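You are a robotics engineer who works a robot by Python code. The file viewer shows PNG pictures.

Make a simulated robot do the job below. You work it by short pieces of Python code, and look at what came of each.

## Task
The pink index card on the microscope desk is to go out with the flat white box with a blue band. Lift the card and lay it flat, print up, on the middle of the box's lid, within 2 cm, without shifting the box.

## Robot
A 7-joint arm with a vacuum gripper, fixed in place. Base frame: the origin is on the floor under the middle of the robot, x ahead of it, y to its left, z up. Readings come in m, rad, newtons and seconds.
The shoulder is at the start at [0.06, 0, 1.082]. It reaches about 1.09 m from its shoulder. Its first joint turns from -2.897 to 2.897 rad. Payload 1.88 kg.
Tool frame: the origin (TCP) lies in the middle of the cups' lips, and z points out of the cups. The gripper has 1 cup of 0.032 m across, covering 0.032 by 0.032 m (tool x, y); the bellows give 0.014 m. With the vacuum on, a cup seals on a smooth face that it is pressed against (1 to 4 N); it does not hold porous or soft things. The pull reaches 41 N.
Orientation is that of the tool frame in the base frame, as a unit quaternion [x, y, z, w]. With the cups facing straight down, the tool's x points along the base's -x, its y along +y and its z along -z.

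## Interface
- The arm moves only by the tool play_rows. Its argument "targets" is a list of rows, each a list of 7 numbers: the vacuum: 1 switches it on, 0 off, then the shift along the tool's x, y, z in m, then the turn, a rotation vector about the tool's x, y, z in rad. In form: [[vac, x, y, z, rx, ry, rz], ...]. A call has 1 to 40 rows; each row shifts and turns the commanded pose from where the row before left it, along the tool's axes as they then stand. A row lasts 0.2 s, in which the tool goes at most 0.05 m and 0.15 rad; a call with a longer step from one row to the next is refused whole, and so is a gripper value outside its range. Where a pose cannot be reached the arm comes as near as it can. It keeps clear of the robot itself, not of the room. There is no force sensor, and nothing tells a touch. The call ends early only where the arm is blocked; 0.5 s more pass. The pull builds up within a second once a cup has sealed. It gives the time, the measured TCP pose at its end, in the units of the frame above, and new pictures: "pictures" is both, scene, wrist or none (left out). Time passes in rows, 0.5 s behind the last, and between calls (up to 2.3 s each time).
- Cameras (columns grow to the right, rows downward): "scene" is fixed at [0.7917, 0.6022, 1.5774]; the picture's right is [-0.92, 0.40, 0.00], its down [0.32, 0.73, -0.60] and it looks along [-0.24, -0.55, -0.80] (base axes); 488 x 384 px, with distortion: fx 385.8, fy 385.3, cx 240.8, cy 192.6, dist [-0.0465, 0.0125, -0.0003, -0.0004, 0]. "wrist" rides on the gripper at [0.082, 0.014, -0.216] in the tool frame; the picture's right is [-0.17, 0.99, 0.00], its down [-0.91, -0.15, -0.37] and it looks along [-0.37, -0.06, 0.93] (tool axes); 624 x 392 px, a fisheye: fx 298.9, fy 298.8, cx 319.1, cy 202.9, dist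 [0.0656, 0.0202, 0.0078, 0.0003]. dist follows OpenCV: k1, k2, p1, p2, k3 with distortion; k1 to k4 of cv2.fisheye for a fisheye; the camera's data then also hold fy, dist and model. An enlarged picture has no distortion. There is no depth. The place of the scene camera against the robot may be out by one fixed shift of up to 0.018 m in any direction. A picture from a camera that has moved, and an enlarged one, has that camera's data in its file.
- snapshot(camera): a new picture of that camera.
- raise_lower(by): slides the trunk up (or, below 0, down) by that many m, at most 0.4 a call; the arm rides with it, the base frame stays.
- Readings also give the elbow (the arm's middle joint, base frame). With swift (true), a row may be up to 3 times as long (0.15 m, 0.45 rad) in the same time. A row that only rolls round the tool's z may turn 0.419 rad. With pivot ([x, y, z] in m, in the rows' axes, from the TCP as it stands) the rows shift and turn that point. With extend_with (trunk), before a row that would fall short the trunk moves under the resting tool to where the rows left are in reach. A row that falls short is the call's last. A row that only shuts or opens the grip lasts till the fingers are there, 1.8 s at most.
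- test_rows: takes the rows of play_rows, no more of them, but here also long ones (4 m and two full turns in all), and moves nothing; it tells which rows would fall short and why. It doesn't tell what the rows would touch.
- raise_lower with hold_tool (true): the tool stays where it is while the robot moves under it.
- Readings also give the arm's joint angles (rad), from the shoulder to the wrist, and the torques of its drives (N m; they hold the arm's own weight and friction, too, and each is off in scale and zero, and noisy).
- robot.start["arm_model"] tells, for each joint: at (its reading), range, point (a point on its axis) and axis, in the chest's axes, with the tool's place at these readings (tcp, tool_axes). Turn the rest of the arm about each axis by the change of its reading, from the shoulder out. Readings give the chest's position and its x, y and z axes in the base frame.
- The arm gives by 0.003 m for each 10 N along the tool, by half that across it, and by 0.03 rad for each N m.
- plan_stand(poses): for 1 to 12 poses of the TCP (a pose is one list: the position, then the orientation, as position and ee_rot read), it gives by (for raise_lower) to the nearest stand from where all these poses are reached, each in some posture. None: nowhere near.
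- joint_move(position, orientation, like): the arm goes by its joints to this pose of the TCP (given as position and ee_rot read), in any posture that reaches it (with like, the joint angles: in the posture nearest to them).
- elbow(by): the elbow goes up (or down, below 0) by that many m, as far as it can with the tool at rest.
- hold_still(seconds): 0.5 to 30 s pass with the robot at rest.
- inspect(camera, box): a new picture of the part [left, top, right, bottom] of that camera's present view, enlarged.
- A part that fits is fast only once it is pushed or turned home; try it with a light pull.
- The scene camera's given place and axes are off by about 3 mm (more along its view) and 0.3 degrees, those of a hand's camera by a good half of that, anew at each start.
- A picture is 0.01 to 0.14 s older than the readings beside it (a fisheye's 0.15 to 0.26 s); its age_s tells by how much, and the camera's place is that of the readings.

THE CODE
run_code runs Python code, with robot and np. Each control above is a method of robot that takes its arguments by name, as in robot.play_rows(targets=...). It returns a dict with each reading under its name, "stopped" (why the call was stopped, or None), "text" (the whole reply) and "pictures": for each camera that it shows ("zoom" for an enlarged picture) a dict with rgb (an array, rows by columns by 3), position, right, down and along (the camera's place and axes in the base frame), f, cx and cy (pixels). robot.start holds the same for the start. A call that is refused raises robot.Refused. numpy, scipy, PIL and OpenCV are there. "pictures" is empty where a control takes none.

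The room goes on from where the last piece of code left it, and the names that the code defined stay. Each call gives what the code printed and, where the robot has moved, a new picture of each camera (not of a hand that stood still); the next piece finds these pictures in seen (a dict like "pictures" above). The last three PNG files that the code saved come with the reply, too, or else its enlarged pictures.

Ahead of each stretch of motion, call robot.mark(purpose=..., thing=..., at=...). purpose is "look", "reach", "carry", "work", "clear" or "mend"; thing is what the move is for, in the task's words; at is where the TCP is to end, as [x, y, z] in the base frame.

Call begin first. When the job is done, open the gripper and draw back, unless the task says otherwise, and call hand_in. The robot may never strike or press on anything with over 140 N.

Request:
begin()

```text
The code runs in /workdir/runs/start0.
time: 0.0
position: [0.5065, 0.1328, 1.05]
ee_rot: [0.0, 1.0, 0.001, 0.0]
joint angles: [-0.29, -0.01, 0.311, 1.641, -0.407, 1.422, -0.117]
joint torques: [-0.55, -14.5, -12.96, -9.01, 0.13, -0.01, 0.03]
elbow: [0.1532, 0.0285, 1.4569]
trunk travel left (down, up): [-0.525, 0.065]
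chest position: [0.0008, -0.0009, 1.0809]
chest axes: [[1.0, 0.0, -0.0003], [0.0, 1.0, -0.0006], [0.0003, 0.0006, 1.0]]
at 0 s; pictures: scene, wrist
```

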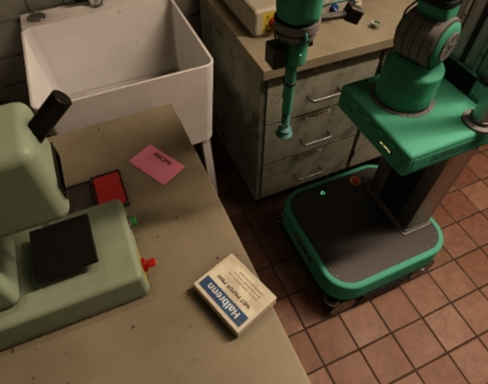

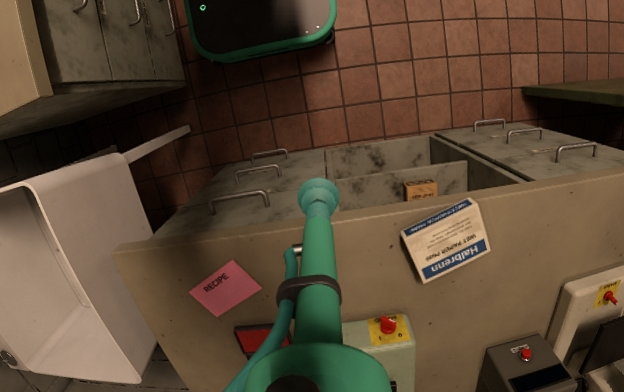

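```python
import json
s=robot.start
for k,v in s.items():
    if k=='pictures':
        for c,d in v.items():
            print(c,{kk:(vv if kk!='rgb' else vv.shape) for kk,vv in d.items()})
    else: print(k,v)
z1=robot.inspect(camera='scene',box=[120,130,200,195])
z2=robot.inspect(camera='scene',box=[180,245,290,345])
print(z1['text']); print({kk:(vv if kk!='rgb' else vv.shape) for kk,vv in z1['pictures']['zoom'].items()})
```

```text
stopped None
text time: 0.0
position: [0.5065, 0.1328, 1.05]
ee_rot: [0.0, 1.0, 0.001, 0.0]
joint angles: [-0.29, -0.01, 0.311, 1.641, -0.407, 1.422, -0.117]
joint torques: [-0.55, -14.5, -12.96, -9.01, 0.13, -0.01, 0.03]
elbow: [0.1532, 0.0285, 1.4569]
trunk travel left (down, up): [-0.525, 0.065]
chest position: [0.0008, -0.0009, 1.0809]
chest axes: [[1.0, 0.0, -0.0003], [0.0, 1.0, -0.0006], [0.0003, 0.0006, 1.0]]
time 0.0
position [0.5065, 0.1328, 1.05]
ee_rot [0.0, 1.0, 0.001, 0.0]
joint angles [-0.29, -0.01, 0.311, 1.641, -0.407, 1.422, -0.117]
joint torques [-0.55, -14.5, -12.96, -9.01, 0.13, -0.01, 0.03]
elbow [0.1532, 0.0285, 1.4569]
trunk travel left (down, up) [-0.525, 0.065]
chest position [0.0008, -0.0009, 1.0809]
chest axes [[1.0, 0.0, -0.0003], [0.0, 1.0, -0.0006], [0.0003, 0.0006, 1.0]]
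scene {'position': array([0.7917, 0.6022, 1.5774]), 'right': array([-0.9154,  0.4026,  0.    ]), 'down': array([ 0.321 ,  0.7299, -0.6035]), 'along': array([-0.243 , -0.5524, -0.7974]), 'f': 385.8, 'cx': 240.8, 'cy': 192.6, 'fy': 385.3, 'dist': array([-0.0465,  0.0125, -0.0003, -0.0004,  0.    ]), 'model': 'radial', 'age_s': 0.129, 'rgb': (384, 488, 3)}
wrist {'position': array([0.422 , 0.1486, 1.266 ]), 'right': array([ 0.1661,  0.9861, -0.002 ]), 'down': array([ 0.9151, -0.1534,  0.3729]), 'along': array([ 0.3674, -0.0638, -0.9279]), 'f': 298.9, 'cx': 319.1, 'cy': 202.9, 'fy': 298.8, 'dist': array([0.0656, 0.0202, 0.0078, 0.0003]), 'model': 'fisheye', 'age_s': 0.242, 'rgb': (392, 624, 3)}
arm_model {'at': [-0.29042, -0.011, 0.31084, 1.64078, -0.40666, 1.42175, -0.11624], 'range': [[-2.86234, 2.86234], [-1.46608, 2.05949], [-0.45379, 1.65806], [0.03491, 2.56563], [-2.86234, 2.86234], [-2.86234, 2.86234], [-3.00197, 3.00197]], 'point': [[0.0597, -0.0005, -0.1724], [0.0597, -0.0006, 0.0006], [0.0575, -0.0013, 0.1989], [0.1497, 0.0261, 0.3766], [0.2728, 0.0629, 0.3693], [0.5052, 0.1324, 0.2754], [0.5052, 0.1324, 0.2054]], 'axis': [[0.0003, 0.0006, -1.0], [-0.2863, 0.9581, 0.0004], [-0.2863, 0.9581, 0.0004], [-0.2863, 0.9581, 0.0004], [0.8935, 0.2672, -0.361], [0.1006, 0.8604, -0.4997], [0.0003, 0.0005, -1.0]], 'slides': [False, False, False, False, False, False, False], 'tcp': [0.5053, 0.1326, -0.0306], 'tool_axes': [[-1.0, 0.0, -0.0003], [0.0, 1.0, 0.0005], [0.0003, 0.0005, -1.0]]}
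5.88 times; it has an f, cx and cy of its own
{'position': array([0.7917, 0.6022, 1.5774]), 'right': array([-0.9154,  0.4026,  0.    ]), 'down': array([ 0.321 ,  0.7299, -0.6035]), 'along': array([-0.243 , -0.5524, -0.7974]), 'f': 2270.1, 'cx': 721.1, 'cy': 370.7, 'age_s': 0.129, 'rgb': (385, 488, 3)}
at 0 s; pictures: 002_zoom.png, 003_zoom.png
```

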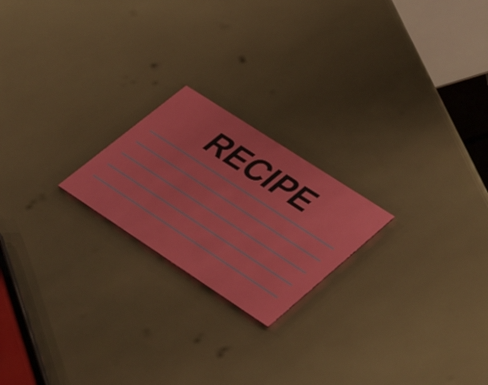

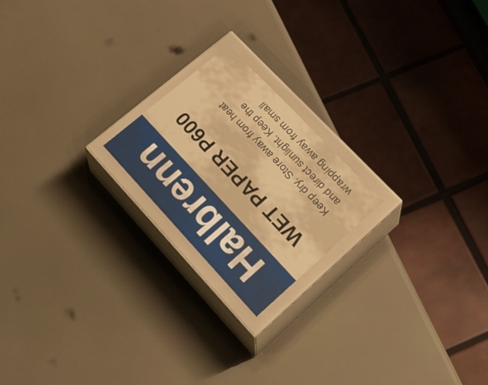

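```python
w1=robot.inspect(camera='wrist',box=[175,245,280,330])
w2=robot.inspect(camera='wrist',box=[390,185,505,295])
for w in (z2,w1,w2):
    print(w['text']); print({kk:(vv if kk!='rgb' else vv.shape) for kk,vv in w['pictures']['zoom'].items()})
```

```text
3.80 times; it has an f, cx and cy of its own
{'position': array([0.7917, 0.6022, 1.5774]), 'right': array([-0.9154,  0.4026,  0.    ]), 'down': array([ 0.321 ,  0.7299, -0.6035]), 'along': array([-0.243 , -0.5524, -0.7974]), 'f': 1467.3, 'cx': 266.1, 'cy': -200.0, 'age_s': 0.129, 'rgb': (385, 488, 3)}
5.11 times; it has an f, cx and cy of its own
{'position': array([0.422 , 0.1486, 1.266 ]), 'right': array([ 0.1661,  0.9861, -0.002 ]), 'down': array([ 0.9151, -0.1534,  0.3729]), 'along': array([ 0.3674, -0.0638, -0.9279]), 'f': 1528.1, 'cx': 825.9, 'cy': -161.3, 'age_s': 0.242, 'rgb': (624, 624, 3)}
4.44 times; it has an f, cx and cy of its own
{'position': array([0.422 , 0.1486, 1.266 ]), 'right': array([ 0.1661,  0.9861, -0.002 ]), 'down': array([ 0.9151, -0.1534,  0.3729]), 'along': array([ 0.3674, -0.0638, -0.9279]), 'f': 1326.4, 'cx': -319.6, 'cy': 122.2, 'age_s': 0.242, 'rgb': (624, 624, 3)}
at 0 s; pictures: 004_zoom.png, 005_zoom.png
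```

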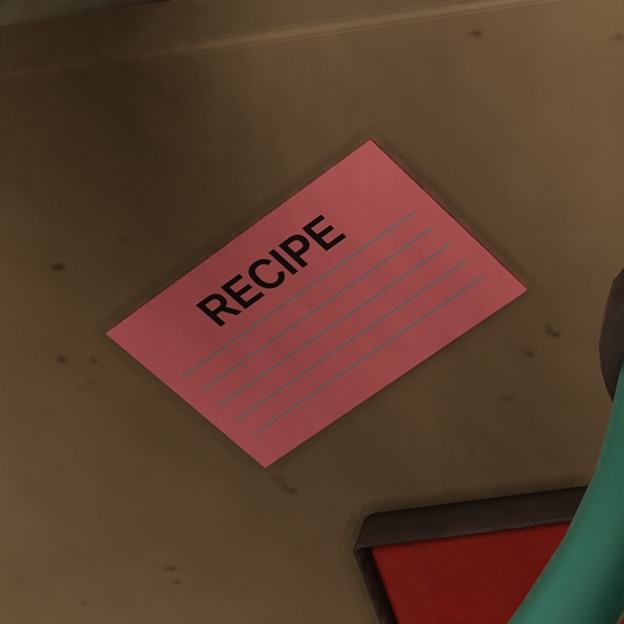

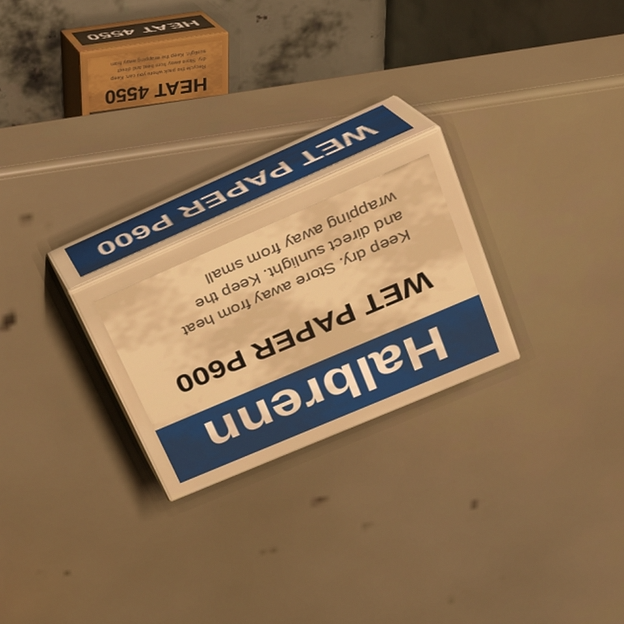

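```python
def ray(p,u,v):
    d=p['right']*(u-p['cx'])/p['f']+p['down']*(v-p['cy'])/p['f']+p['along']
    return np.array(p['position']),d/np.linalg.norm(d)
def tri(rs):
    A=np.zeros((3,3));b=np.zeros(3)
    for o,d in rs:
        M=np.eye(3)-np.outer(d,d);A+=M;b+=M@o
    x=np.linalg.solve(A,b)
    return x,[ (np.eye(3)-np.outer(d,d))@(x-o) for o,d in rs]
Z=lambda r:r['pictures']['zoom']
cs=[(187,86),(394,216),(269,327),(58,185)]
cw=[(106,333),(371,139),(527,290),(265,467)]
bs=[(254,338),(87,148),(232,31),(402,201)]
bw=[(520,357),(171,500),(70,293),(440,127)]
np.set_printoptions(precision=4,suppress=True)
for a,b,pa,pb in ((cs,cw,z1,w1),(bs,bw,z2,w2)):
    P=[]
    for i in range(4):
        x,e=tri([ray(Z(pa),*a[i]),ray(Z(pb),*b[i])]);P.append(x);print(x,e[0])
    P=np.array(P);print('c',P.mean(0),[np.linalg.norm(P[i]-P[(i+1)%4]) for i in range(4)])
z3=robot.inspect(camera='scene',box=[250,85,325,150])
w3=robot.inspect(camera='wrist',box=[270,160,370,260])
def proj(p,x):
    d=np.array(x)-p['position'];return np.array([p['cx']+p['f']*(d@p['right'])/(d@p['along']),p['cy']+p['f']*(d@p['down'])/(d@p['along'])])
print(proj(Z(z3),s['position']),Z(z3)['f'],proj(Z(w3),s['position']))
```

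```text
[ 0.7236 -0.1481  0.8478] [ 0.0007 -0.0018  0.0018]
[ 0.6641 -0.0387  0.8471] [ 0.0011 -0.002   0.0016]
[ 0.7306 -0.0037  0.8457] [ 0.0013 -0.0023  0.0018]
[ 0.7905 -0.1141  0.8462] [ 0.0006 -0.0015  0.0015]
c [ 0.7272 -0.0762  0.8467] [np.float64(0.1245232112703563), np.float64(0.07510245237747859), np.float64(0.12564229987601364), np.float64(0.07506857588145126)]
[0.7125 0.3981 0.8663] [ 0.003  -0.0029  0.0005]
[0.7525 0.2756 0.8678] [ 0.0024 -0.0028  0.0011]
[0.6587 0.2442 0.8699] [ 0.0029 -0.0032  0.001 ]
[0.6183 0.3664 0.8679] [ 0.0036 -0.0031  0.0001]
c [0.6855 0.3211 0.868 ] [np.float64(0.12885635368861345), np.float64(0.09888276334067769), np.float64(0.12864004286229094), np.float64(0.09943268662664084)]
[186.2871 285.3735] 2264.2 [297.3255 260.9185]
at 0 s; pictures: 006_zoom.png, 007_zoom.png
```

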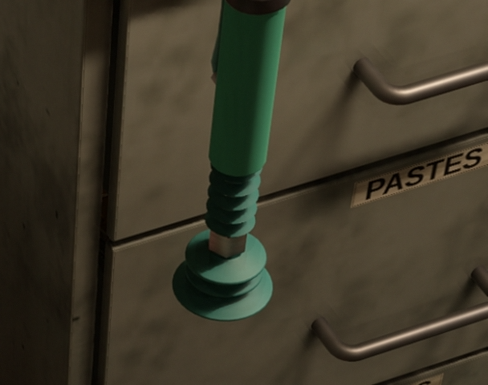

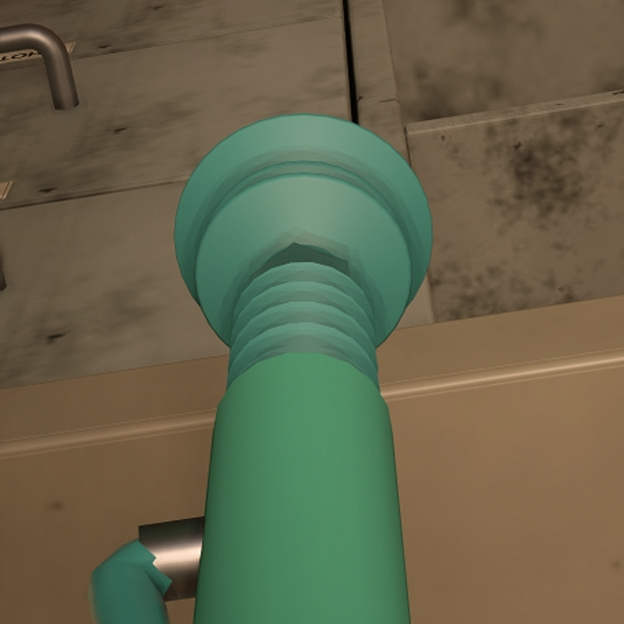

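```python
from scipy.optimize import least_squares
from scipy.spatial.transform import Rotation as Rot
import cv2
def camR(p): return np.stack([p['right'],p['down'],p['along']],1)
def projc(p,x,dt,dr):
    R=camR(p); d=Rot.from_rotvec(dr).inv().apply(R.T@(np.array(x)-p['position'])-dt)
    return np.array([p['cx']+p['f']*d[0]/d[2],p['cy']+p['f']*d[1]/d[2]])
def rect(c,yaw,L,W):
    a=np.array([np.cos(yaw),np.sin(yaw),0]);b=np.array([np.sin(yaw),-np.cos(yaw),0])
    return [c-a*L/2-b*W/2,c+a*L/2-b*W/2,c+a*L/2+b*W/2,c-a*L/2+b*W/2]
# card order: TL,TR,BR,BL ; box order here: Htop,ntop,nbot,Hbot = idx 2,3,0,1
obs=[('s',Z(z1),'c',cs),('w',Z(w1),'c',cw),('s',Z(z2),'b',bs),('w',Z(w2),'b',bw)]
cup=[('s',Z(z3),s['position'],(222.5,286)),('w',Z(w3),s['position'],(304,234.5))]
def unpack(x):
    return dict(s=(x[0:3],x[3:6]),w=(x[6:9],x[9:12])),rect(x[12:15],*x[15:18]),[rect(x[18:21],*x[21:24])[i] for i in (2,3,0,1)]
def res(x):
    C,cc,bb=unpack(x);r=[]
    for cam,p,o,pts in obs:
        for X,uv in zip(cc if o=='c' else bb,pts):
            if uv is None: continue
            r+=list((projc(p,X,*C[cam])-uv)/1.5)
    for cam,p,X,uv in cup: r+=list((projc(p,X,*C[cam])-uv)/(3 if cam=='s' else 6))
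    r+=list(x[0:3]/0.009)+list(x[3:6]/0.004)+list(x[6:9]/0.0015)+list(x[9:12]/0.0025)
    return np.array(r)
x0=np.r_[np.zeros(12),0.727,-0.076,0.847,2.07,0.125,0.075,0.685,0.321,0.868,1.887,0.129,0.099]
def fit():
    f=least_squares(res,x0,x_scale=0.001);sd=np.sqrt(np.diag(np.linalg.inv(f.jac.T@f.jac)))
    print('cost',f.cost);print('cams',f.x[:12]);print('card',f.x[12:18],sd[12:18]);print('box',f.x[18:24],sd[18:24]);return f
f=fit();print(f.fun)
def rows_to(points,vac,start=None,yaws=None):
    pass
print(robot.plan_stand(poses=[[0.73,-0.078,0.84,0,1,0,0],[0.69,0.32,0.86,0,1,0,0]])['text'])
print(robot.test_rows(targets=[[0,-0.22,-0.21,0.13,0,0,0],[0,0,0,0.08,0,0,0],[0,0,0,-0.08,0,0,0],[0,0.04,0.4,0,0,0,0.18],[0,0,0,0.06,0,0,0]])['text'])
```

```text
cost 5.366524248194224
cams [-0.0093 -0.      0.0034  0.001  -0.0033  0.0004 -0.0008  0.0023 -0.0002
 -0.0014  0.0007  0.0007]
card [ 0.7365 -0.0835  0.8416  2.0665  0.1271  0.076 ] [0.0022 0.0022 0.003  0.0036 0.0011 0.0007]
box [0.6926 0.3179 0.8679 1.8963 0.1288 0.0988] [0.0019 0.0015 0.0028 0.0036 0.0011 0.0009]
[-0.4782 -0.526   0.3784  0.3663 -0.3771 -0.1739  0.3929  0.164   0.002
 -0.1809 -0.2233  0.3858  0.2542 -0.2507  0.0697 -0.0563  0.7311 -0.7219
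 -0.1085 -0.083  -0.5244  0.6588 -0.2242  0.4109  0.2274  0.4644  0.0779
  0.4423 -0.2306 -0.8047 -0.1088 -0.054   0.0682  0.0034 -0.3164  0.9034
 -1.0291 -0.0038  0.3812  0.2549 -0.8139  0.0925 -0.5094  1.5632 -0.1236
 -0.5527  0.2687  0.2921]
by: 0.0
every row is in reach
at 0 s; pictures: scene, wrist
```

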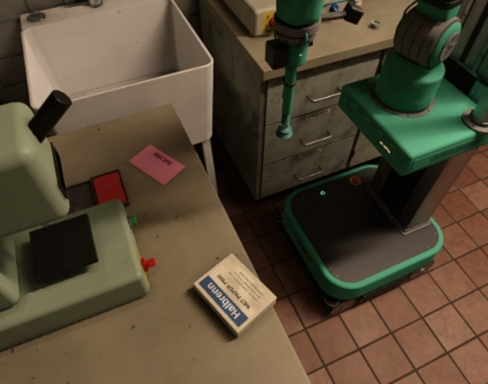

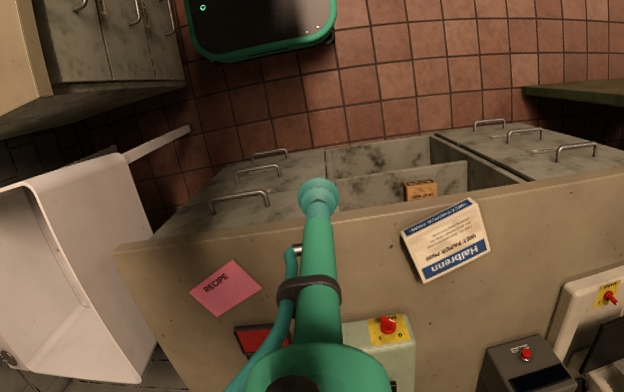

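```python
R0=Rot.from_quat([0,1,0,0])
cmd={'p':np.array(s['position'],float),'yaw':0.0}
def mkrows(pts,vac,yaws=None):
    p=cmd['p'].copy();y=cmd['yaw'];rows=[]
    for i,q in enumerate(pts):
        yn=y if yaws is None else yaws[i]
        R=Rot.from_euler('z',y)*R0
        d=R.inv().apply(np.array(q)-p)
        rows.append([vac,*map(float,d),0.0,0.0,float(-(yn-y))]);p=np.array(q,float);y=yn
    return rows,p,y
def play(pts,vac,yaws=None,pictures='none'):
    rows,p,y=mkrows(pts,vac,yaws)
    r=robot.play_rows(targets=rows,pictures=pictures)
    cmd['p']=p;cmd['yaw']=y;print(r['text']);return r
def bez(ctrl,n):
    ctrl=np.array(ctrl,float);t=np.linspace(0,1,400)[:,None]
    from math import comb
    m=len(ctrl)-1
    P=sum(comb(m,i)*t**i*(1-t)**(m-i)*ctrl[i] for i in range(m+1))
    L=np.r_[0,np.cumsum(np.linalg.norm(np.diff(P,axis=0),axis=1))];L/=L[-1]
    u=np.arange(1,n+1)/n;e=0.25*u+0.75*(3*u**2-2*u**3)
    return np.stack([np.interp(e,L,P[:,k]) for k in range(3)],1),e
goal=np.array([0.7365,-0.0835,0.885])
pts,e=bez([cmd['p'],[0.72,-0.075,0.99],goal],12)
print(np.linalg.norm(np.diff(np.vstack([cmd['p'],pts]),axis=0),axis=1))
robot.mark(purpose='reach',thing='pink index card',at=[0.7365,-0.0835,0.838])
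r1=play(pts,0)
w4=robot.inspect(camera='wrist',box=[225,110,415,300])
z4=robot.inspect(camera='scene',box=[115,115,205,190])
```

```text
[0.0133 0.023  0.0307 0.0365 0.0404 0.0424 0.0424 0.0404 0.0365 0.0307
 0.0229 0.0132]
time: 3.6
position: [0.7337, -0.0825, 0.8857]
ee_rot: [0.0, 1.0, 0.001, 0.0]
joint angles: [0.12, 0.709, 0.248, 1.037, -0.382, 1.354, -0.503]
joint torques: [-0.32, -27.77, -16.79, -8.8, 0.08, 0.1, 0.0]
elbow: [0.3739, -0.0394, 1.3153]
joints allow a turn about the tool's z of: [3.491, -2.443]
trunk travel left (down, up): [-0.525, 0.065]
chest position: [0.0008, 0.0002, 1.0813]
chest axes: [[1.0, 0.0, -0.001], [0.0, 1.0, -0.0002], [0.001, 0.0002, 1.0]]
at 4 s; pictures: scene, wrist, 012_zoom.png, 013_zoom.png
```

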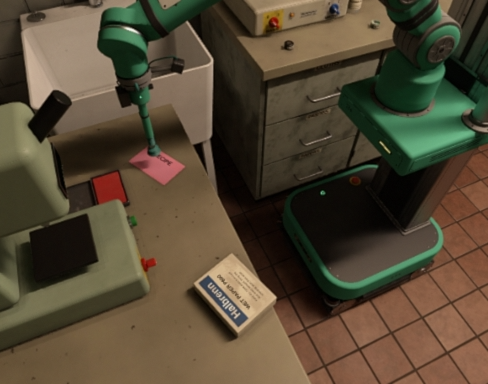

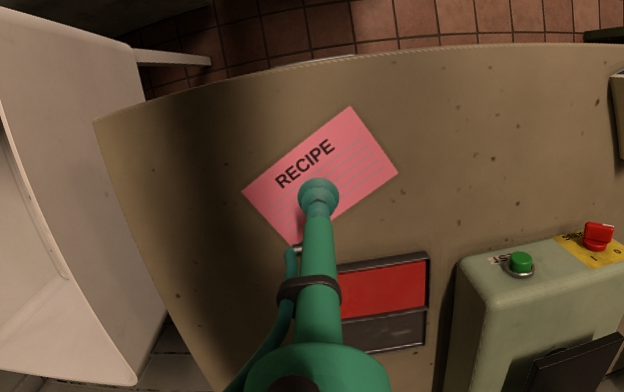

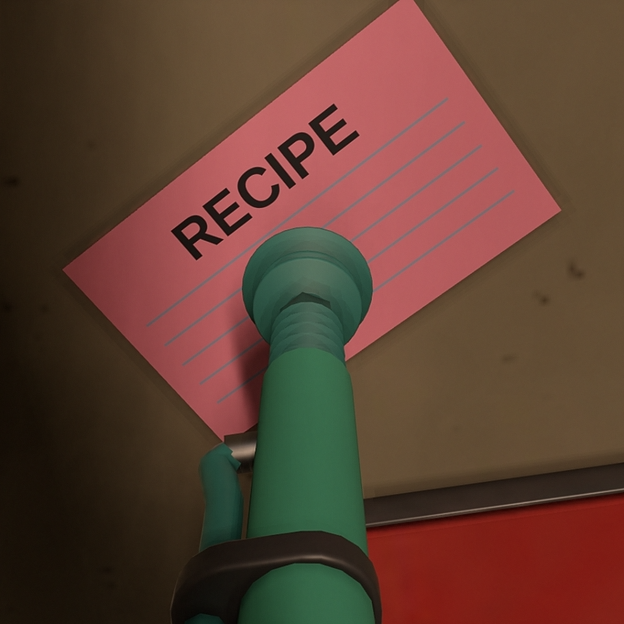

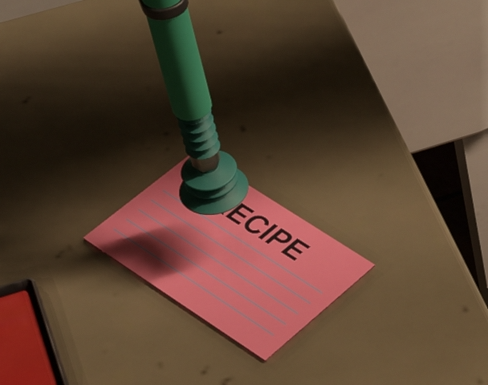

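```python
w5=robot.inspect(camera='wrist',box=[225,90,415,280])
print({k:v for k,v in w5.items() if k not in('pictures','text')})
print({kk:(vv if kk!='rgb' else vv.shape) for kk,vv in Z(w5).items()})
from scipy.ndimage import map_coordinates
def refine_quad(p,quad,chan,skip=lambda q:False,w=5):
    img=chan(p['rgb'].astype(float));lines=[]
    quad=np.array(quad,float)
    for i in range(4):
        a,b=quad[i],quad[(i+1)%4];d=(b-a)/np.linalg.norm(b-a);n=np.array([-d[1],d[0]]);Q=[]
        for t in np.linspace(0.05,0.95,60):
            q=a+(b-a)*t
            if skip(q) or q.min()<w+1 or q[0]>img.shape[1]-w-2 or q[1]>img.shape[0]-w-2: continue
            ss=np.arange(-w,w+.01,0.25);P=q+ss[:,None]*n
            v=map_coordinates(img,[P[:,1],P[:,0]],order=1);g=np.abs(np.gradient(v));g=np.clip(g-0.4*g.max(),0,None)
            Q.append(q+n*(ss*g).sum()/g.sum())
        Q=np.array(Q,np.float32);vx,vy,x0_,y0_=cv2.fitLine(Q,cv2.DIST_HUBER,0,0.01,0.01).ravel()
        lines.append(np.cross([x0_,y0_,1],[x0_+vx*100,y0_+vy*100,1]))
    out=[]
    for i in range(4):
        c=np.cross(lines[i-1],lines[i]);out.append(c[:2]/c[2])
    return np.array(out)
pink=lambda a:a[...,0]+a[...,2]-2*a[...,1]+a[...,0]*0.5
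c4=refine_quad(Z(w4),[(63,270),(410,-5),(561,210),(224,442)],pink,skip=lambda q:(222<q[0]<355 and q[1]>340))
cs2=refine_quad(Z(z1),cs,pink);cw2=refine_quad(Z(w1),cw,pink)
print(c4,cs2,cw2)
obs=[('s',Z(z1),'c',cs2),('w',Z(w1),'c',cw2),('s',Z(z2),'b',bs),('w',Z(w2),'b',bw),('w',Z(w4),'c',c4)]
cup.append(('s',Z(z4),w5.get('position',r1['position']),(214,188)))
f=fit();print(f.fun)
```

```text
{'stopped': None, '3.07 times; it has an f, cx and cy of its own': ''}
{'position': array([ 0.6505, -0.0678,  1.1019]), 'right': array([0.1656, 0.9862, 0.    ]), 'down': array([ 0.9142, -0.1536,  0.3749]), 'along': array([ 0.3697, -0.0621, -0.9271]), 'f': 918.3, 'cx': 308.8, 'cy': 373.2, 'age_s': 0.241, 'rgb': (624, 624, 3)}
[[ 61.5594 269.0457]
 [407.9992  -7.4851]
 [561.0474 209.8358]
 [225.4721 444.5496]] [[185.7988  84.8259]
 [394.4077 216.0634]
 [267.507  326.3992]
 [ 57.2493 184.8452]] [[104.9636 332.9219]
 [369.8705 138.8625]
 [527.255  289.3413]
 [264.535  467.5388]]
cost 5.878874634771959
cams [-0.0087 -0.0001  0.0047  0.001  -0.0035 -0.0008 -0.0008  0.0019 -0.0001
 -0.0021  0.0014 -0.0004]
card [ 0.7363 -0.0828  0.8422  2.0684  0.1272  0.0762] [0.0006 0.0007 0.0012 0.0025 0.0004 0.0004]
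box [0.6919 0.3181 0.8686 1.8976 0.1286 0.0986] [0.0011 0.0009 0.0017 0.0032 0.0006 0.0006]
[-0.3419 -0.3511 -0.0529 -0.1094  0.0984  0.1822 -0.1611 -0.0006 -0.0361
 -0.031   0.0431  0.1933  0.1678  0.2327  0.2224 -0.0734  0.7457 -0.6736
 -0.1808 -0.0835 -0.5373  0.5952 -0.1654  0.3804  0.1722  0.4526  0.0878
  0.3931 -0.1875 -0.7938 -0.092  -0.0197 -0.0952 -0.0667  0.0333 -0.0262
 -0.1286 -0.1127 -0.0027 -0.4455 -0.1076 -0.0334 -0.4765  1.2214  1.0778
  0.3535 -0.9628 -0.0155  0.5273  0.2455 -0.8633 -0.1907 -0.5429  1.287
 -0.0334 -0.8451  0.5704 -0.1401]
at 4 s; pictures: 015_zoom.png
```

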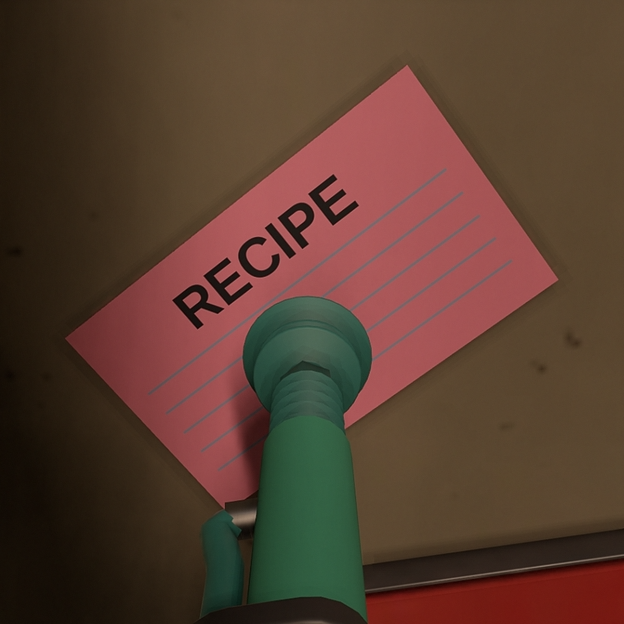

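```python
xy=[0.7370,-0.0832]
pts=[[*xy,z] for z in (0.872,0.856,0.846,0.841,0.8375,0.8375,0.8375,0.8375)]
rows,p,y=mkrows(pts,0)
for r_ in rows[4:]: r_[0]=1
r2=robot.play_rows(targets=rows,pictures='none');cmd['p']=p;print(r2['text'])
w6=robot.inspect(camera='wrist',box=[205,80,435,310])
z6=robot.inspect(camera='scene',box=[115,115,205,190])
```

```text
time: 5.3
position: [0.7356, -0.0819, 0.8392]
ee_rot: [0.0, 1.0, 0.0, -0.002]
joint angles: [0.12, 0.754, 0.283, 1.031, -0.353, 1.267, -0.473]
joint torques: [-0.93, -19.62, -9.9, -4.3, 0.3, 0.05, 0.0]
elbow: [0.3806, -0.0364, 1.2952]
joints allow a turn about the tool's z of: [3.491, -2.443]
trunk travel left (down, up): [-0.525, 0.065]
chest position: [0.0013, 0.0006, 1.0821]
chest axes: [[1.0, 0.0, -0.0005], [0.0, 1.0, -0.0002], [0.0005, 0.0002, 1.0]]
at 5 s; pictures: scene, wrist, 017_zoom.png, 018_zoom.png
```

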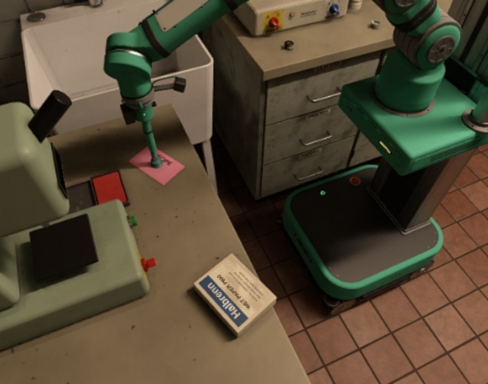

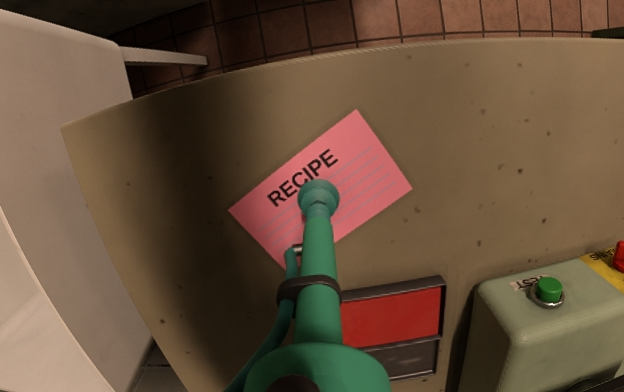

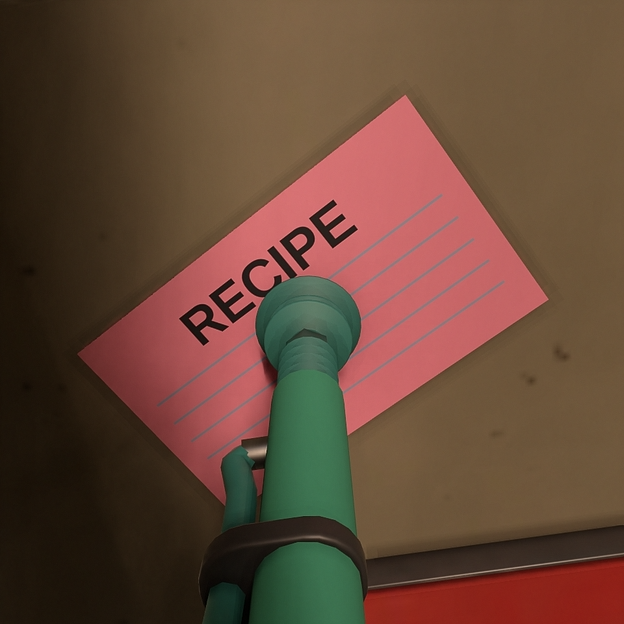

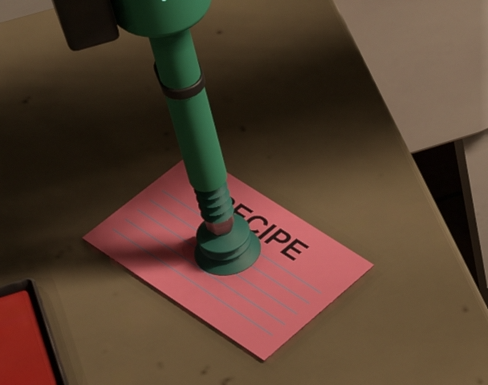

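```python
robot.mark(purpose='carry',thing='pink index card',at=[0.692,0.318,0.868])
r3=play([[*xy,z] for z in (0.843,0.853,0.870,0.890,0.902)],1)
w7=robot.inspect(camera='wrist',box=[205,80,435,310])
z7=robot.inspect(camera='scene',box=[105,100,205,190])
```

```text
time: 7.4
position: [0.7361, -0.0831, 0.9018]
ee_rot: [0.0, 1.0, 0.0, -0.002]
joint angles: [0.122, 0.71, 0.229, 1.023, -0.4, 1.401, -0.522]
joint torques: [-0.5, -20.8, -10.82, -5.07, 0.21, -0.1, 0.05]
elbow: [0.3711, -0.0367, 1.3192]
joints allow a turn about the tool's z of: [3.491, -2.443]
trunk travel left (down, up): [-0.525, 0.065]
chest position: [0.0015, 0.0006, 1.0821]
chest axes: [[1.0, 0.0, -0.0007], [0.0, 1.0, -0.0002], [0.0007, 0.0002, 1.0]]
at 7 s; pictures: scene, wrist, 021_zoom.png, 022_zoom.png
```

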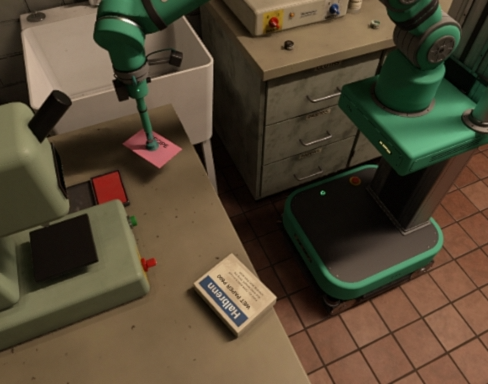

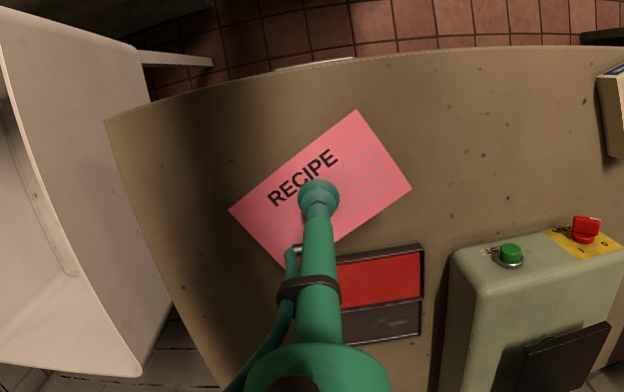

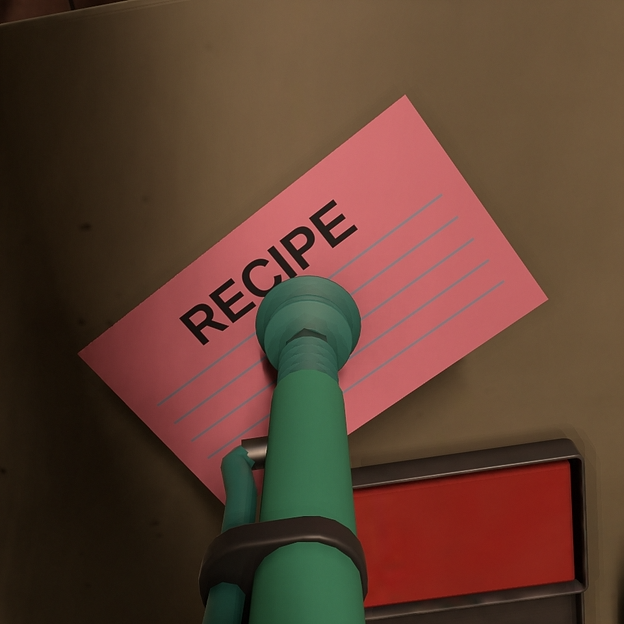

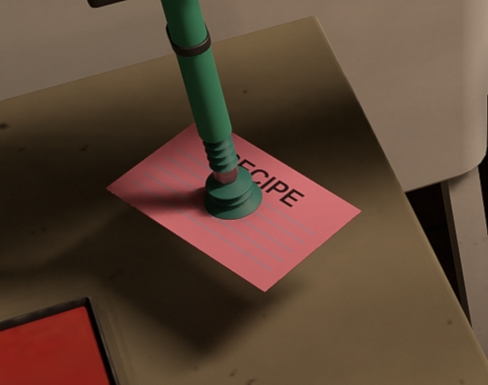

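```python
C,_,_=unpack(f.x)
c7=refine_quad(Z(w7),[(78,354),(405,95),(548,298),(238,518)],pink,skip=lambda q:(205<q[0]<360 and q[1]>400))
print(c7)
g=least_squares(lambda x:np.concatenate([projc(Z(w7),X,*C['w'])-uv for X,uv in zip(rect(x[:3],x[3],0.1271,0.0762),c7)]),[0.736,-0.083,0.9,2.07])
print(g.x,g.fun,g.x[:3]-r3['position'])
def rawray(p,u,v,cam):
    K=np.array([[p['f'],0,p['cx']],[0,p['fy'],p['cy']],[0,0,1]]);q=np.array([[[u,v]]],float)
    n=(cv2.fisheye.undistortPoints(q,K,p['dist']) if p['model']=='fisheye' else cv2.undistortPoints(q,K,p['dist'])).ravel()
    R=camR(p);d=R@Rot.from_rotvec(C[cam][1]).apply([*n,1]);return p['position']+R@C[cam][0],d/np.linalg.norm(d)
for nm,a,b in (('green',(132,219),(511,250)),('red',(149,263),(586,226))):
    print(nm,tri([rawray(seen['scene'],*a,'s'),rawray(seen['wrist'],*b,'w')]))
```

```text
[[ 76.5337 353.1977]
 [404.7206  93.9007]
 [548.0891 298.74  ]
 [231.8778 512.8204]]
[ 0.738  -0.083   0.9036  2.068 ] [-0.1515  0.1216 -0.001  -0.0249  0.0384  0.1292  0.1237 -0.2477] [0.0019 0.0001 0.0018]
green (array([0.8296, 0.0955, 0.8923]), [array([-0.0023,  0.0011, -0.0009]), array([ 0.0023, -0.0011,  0.0009])])
red (array([0.8261, 0.2037, 0.8835]), [array([-0.0008,  0.0003, -0.0002]), array([ 0.0008, -0.0003,  0.0002])])
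at 7 s; pictures: none, as the robot has not moved
```

```python
goal=np.array([0.6903,0.3183,0.900])
pts,e=bez([cmd['p'],[0.715,-0.03,0.955],[0.690,0.29,0.965],goal],14)
print(np.linalg.norm(np.diff(np.vstack([cmd['p'],pts]),axis=0),axis=1))
r4=play(pts,1,yaws=e*(1.8976-2.068))
w8=robot.inspect(camera='wrist',box=[205,80,435,310])
z8=robot.inspect(camera='scene',box=[180,235,290,345])
```

```text
[0.0122 0.0205 0.0275 0.033  0.0372 0.04   0.0414 0.0414 0.04   0.0372
 0.033  0.0275 0.0205 0.0121]
time: 11.3
position: [0.69, 0.3189, 0.9009]
ee_rot: [0.085, 0.996, 0.002, -0.001]
joint angles: [-0.466, 0.791, 0.213, 0.897, -0.417, 1.468, 0.211]
joint torques: [-0.48, -20.77, -11.26, -5.45, 0.06, 0.07, 0.01]
elbow: [0.3519, 0.1472, 1.2939]
joints allow a turn about the tool's z of: [2.793, -3.142]
trunk travel left (down, up): [-0.525, 0.065]
chest position: [0.0004, 0.0002, 1.0823]
chest axes: [[1.0, 0.0, -0.0005], [0.0, 1.0, -0.0008], [0.0005, 0.0008, 1.0]]
at 11 s; pictures: scene, wrist, 025_zoom.png, 026_zoom.png
```

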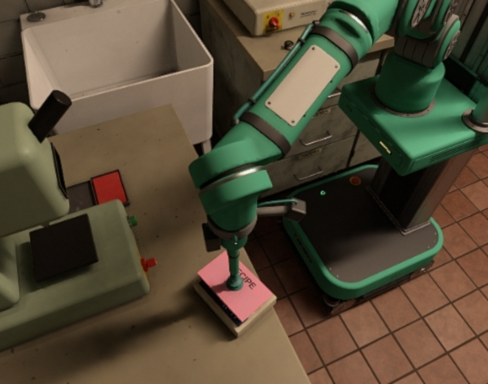

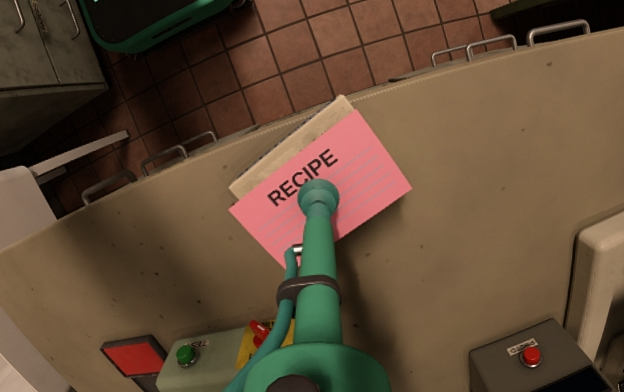

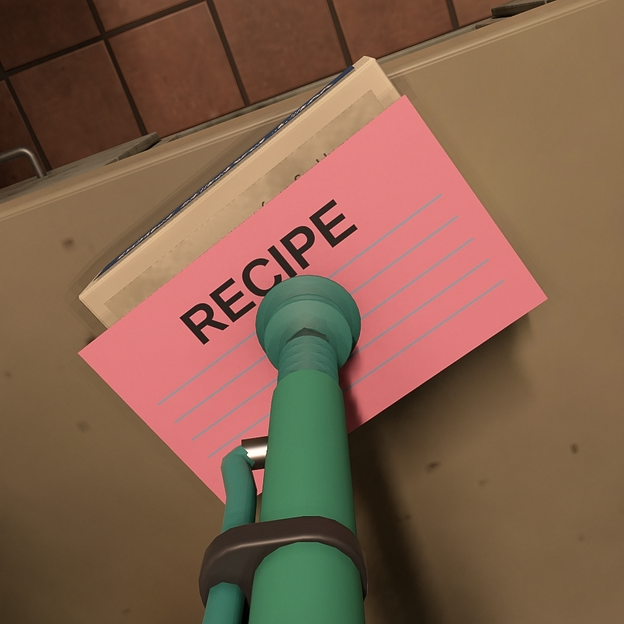

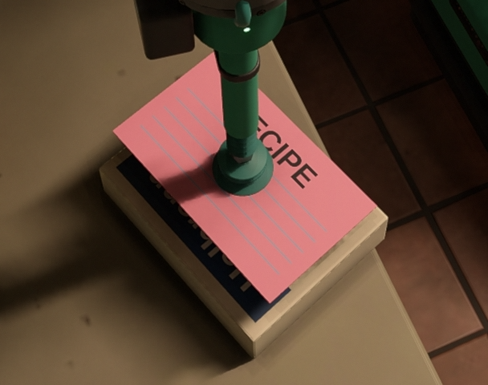

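```python
_,_,bb=unpack(f.x)
print([projc(Z(w8),X,*C['w']) for X in bb])
obs.append(('w',Z(w8),'b',[None,None,(80,298),(375,60)]))
cup.append(('s',Z(z8),np.array(r4['position'])+[0,0,0.001],(243,168)))
f=fit();print(f.fun[40:44])
```

```text
[array([539.9988, 295.2034]), array([259.2023, 486.7599]), array([ 81.409 , 300.4233]), array([375.7   ,  61.2841])]
cost 6.668520306025008
cams [-0.0077 -0.0001  0.0053  0.0011 -0.0043 -0.0017 -0.0006  0.002   0.
 -0.0014  0.001  -0.0012]
card [ 0.7363 -0.0827  0.842   2.0693  0.1272  0.0762] [0.0006 0.0007 0.0011 0.0024 0.0004 0.0003]
box [0.6913 0.3181 0.8686 1.8976 0.1284 0.0986] [0.0007 0.0007 0.0013 0.0027 0.0004 0.0005]
[ 0.3143  0.6134 -0.1127 -0.1104]
at 11 s; pictures: none, as the robot has not moved
```

```python
xy=[0.6900,0.3180]
r5=play([[*xy,z] for z in (0.890,0.878,0.871,0.868,0.8665)],1)
w9=robot.inspect(camera='wrist',box=[205,80,435,310])
z9=robot.inspect(camera='scene',box=[180,245,290,345])
```

```text
time: 12.6
position: [0.6896, 0.3185, 0.8705]
ee_rot: [0.086, 0.996, 0.0, -0.001]
joint angles: [-0.468, 0.813, 0.237, 0.899, -0.403, 1.412, 0.236]
joint torques: [-0.32, -17.23, -8.64, -3.96, 0.08, -0.54, 0.06]
elbow: [0.3598, 0.1511, 1.2811]
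joints allow a turn about the tool's z of: [2.793, -3.142]
trunk travel left (down, up): [-0.525, 0.065]
chest position: [-0.0, -0.0, 1.0825]
chest axes: [[1.0, 0.0, -0.0001], [0.0, 1.0, -0.0007], [0.0001, 0.0007, 1.0]]
at 13 s; pictures: scene, wrist, 029_zoom.png, 030_zoom.png
```

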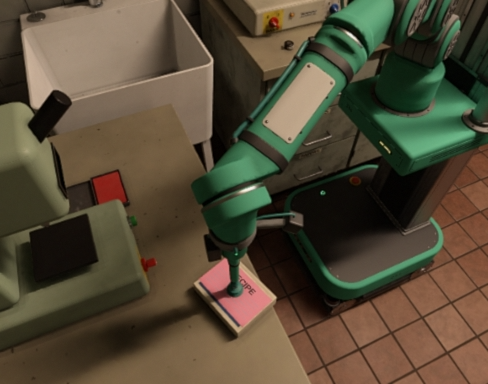

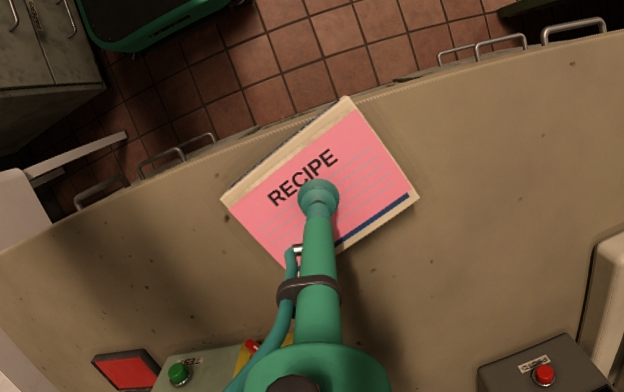

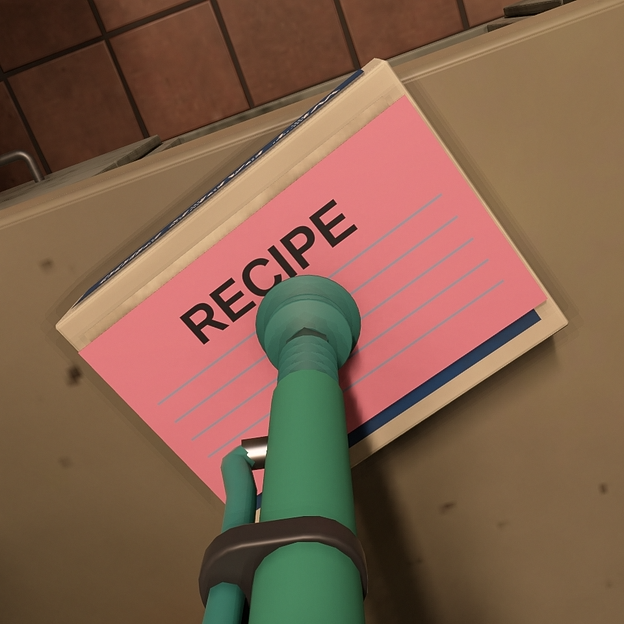

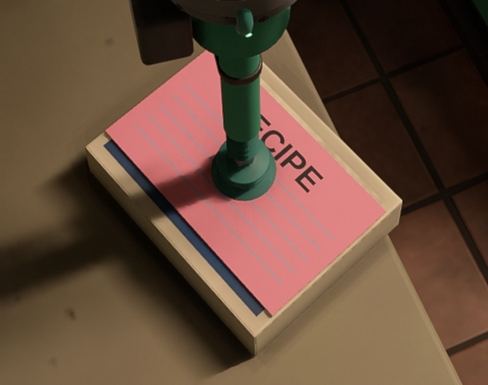

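```python
za=robot.inspect(camera='scene',box=[205,295,265,342])
wa=robot.inspect(camera='wrist',box=[360,150,440,230])
C,_,bb=unpack(f.x)
print([projc(Z(w9),X,*C['w']) for X in bb])
gb=least_squares(lambda x:np.concatenate([projc(Z(w9),X,*C['w'])-uv for X,uv in zip([rect(x[:3],x[3],0.1284,0.0986)[i] for i in (2,0,1)],[(567,323),(56,326),(385,61)])]),[0.69,0.318,0.868,1.9])
c9=refine_quad(Z(w9),c7,pink,skip=lambda q:(205<q[0]<360 and q[1]>400))
gc=least_squares(lambda x:np.concatenate([projc(Z(w9),X,*C['w'])-uv for X,uv in zip(rect(x[:3],x[3],0.1272,0.0762),c9)]),[0.69,0.318,0.868,1.9])
print(gb.x,gb.fun,gc.x,gc.fun,Z(w9)['position'],Z(w8)['position'],Z(w7)['position'],Z(w6)['position'])
```

```text
[array([567.3086, 324.4446]), array([252.3518, 532.4339]), array([ 52.7076, 328.1697]), array([383.3032,  60.9233])]
[0.6915 0.3185 0.8669 1.896 ] [ 0.0729  0.0234  0.0095 -0.0616 -0.0722  0.0334] [0.6906 0.3181 0.8699 1.8984] [-0.1455  0.2177  0.1613 -0.2765 -0.2704  0.2907  0.2627 -0.2204] [0.6096 0.3475 1.0856] [0.6081 0.3457 1.1159] [ 0.6538 -0.0678  1.1188] [ 0.6537 -0.067   1.0551]
at 13 s; pictures: 032_zoom.png, 033_zoom.png
```

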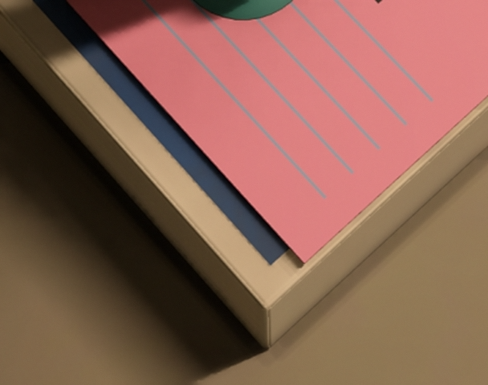

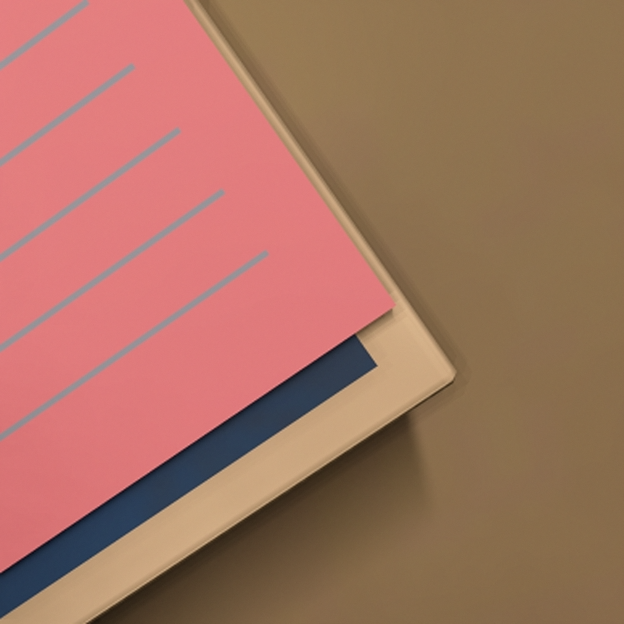

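```python
end=[0.655,0.305,1.0]
robot.mark(purpose='clear',thing='pink index card',at=end)
p0=list(cmd['p'])
pts=[p0]*4+[[*xy,0.871],[*xy,0.882],[*xy,0.902],[0.686,0.3165,0.932],[0.675,0.3125,0.963],[0.662,0.3075,0.988],end]
r6=play(pts,0)
wb=robot.inspect(camera='wrist',box=[250,130,420,300])
zb=robot.inspect(camera='scene',box=[180,245,290,345])
```

```text
time: 15.7
position: [0.654, 0.3057, 1.0007]
ee_rot: [0.086, 0.996, 0.0, -0.001]
joint angles: [-0.475, 0.625, 0.176, 0.988, -0.482, 1.616, 0.164]
joint torques: [-0.95, -26.89, -16.7, -9.64, 0.07, 0.05, 0.03]
elbow: [0.3123, 0.1323, 1.3507]
joints allow a turn about the tool's z of: [2.793, -3.142]
trunk travel left (down, up): [-0.525, 0.065]
chest position: [0.0008, 0.0003, 1.0823]
chest axes: [[1.0, 0.0, -0.0009], [0.0, 1.0, -0.0009], [0.0009, 0.0009, 1.0]]
at 16 s; pictures: scene, wrist, 035_zoom.png, 036_zoom.png
```

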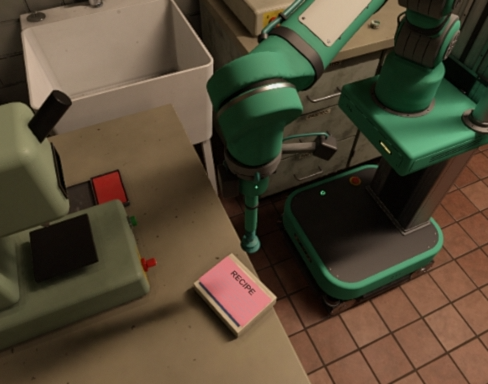

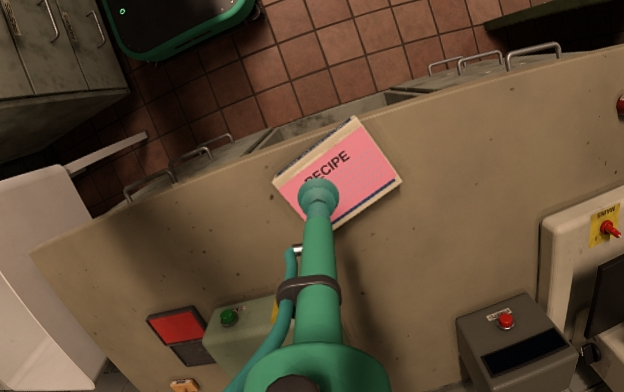

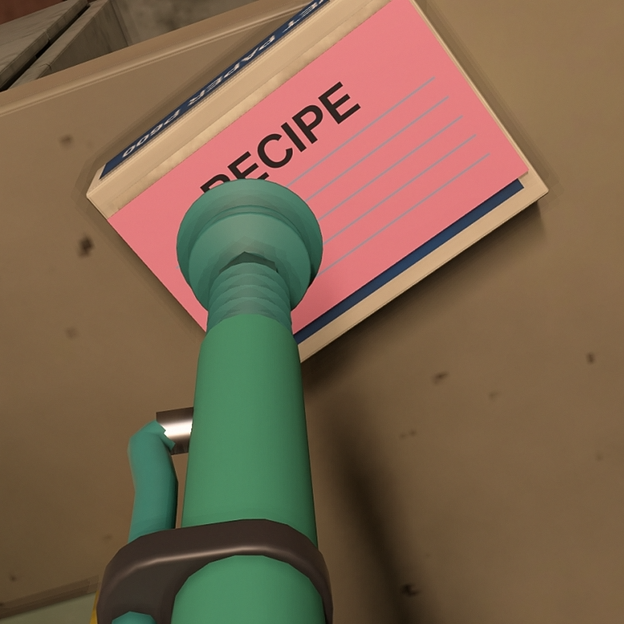

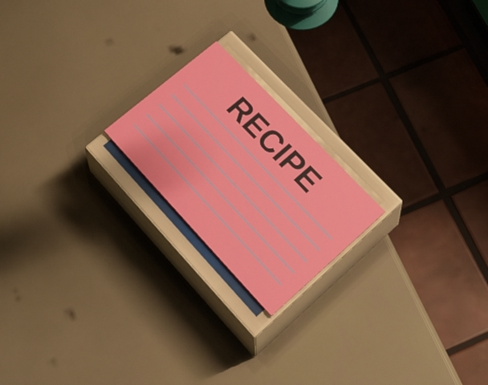

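Request:
hand_in()

```text
Handed in.
```

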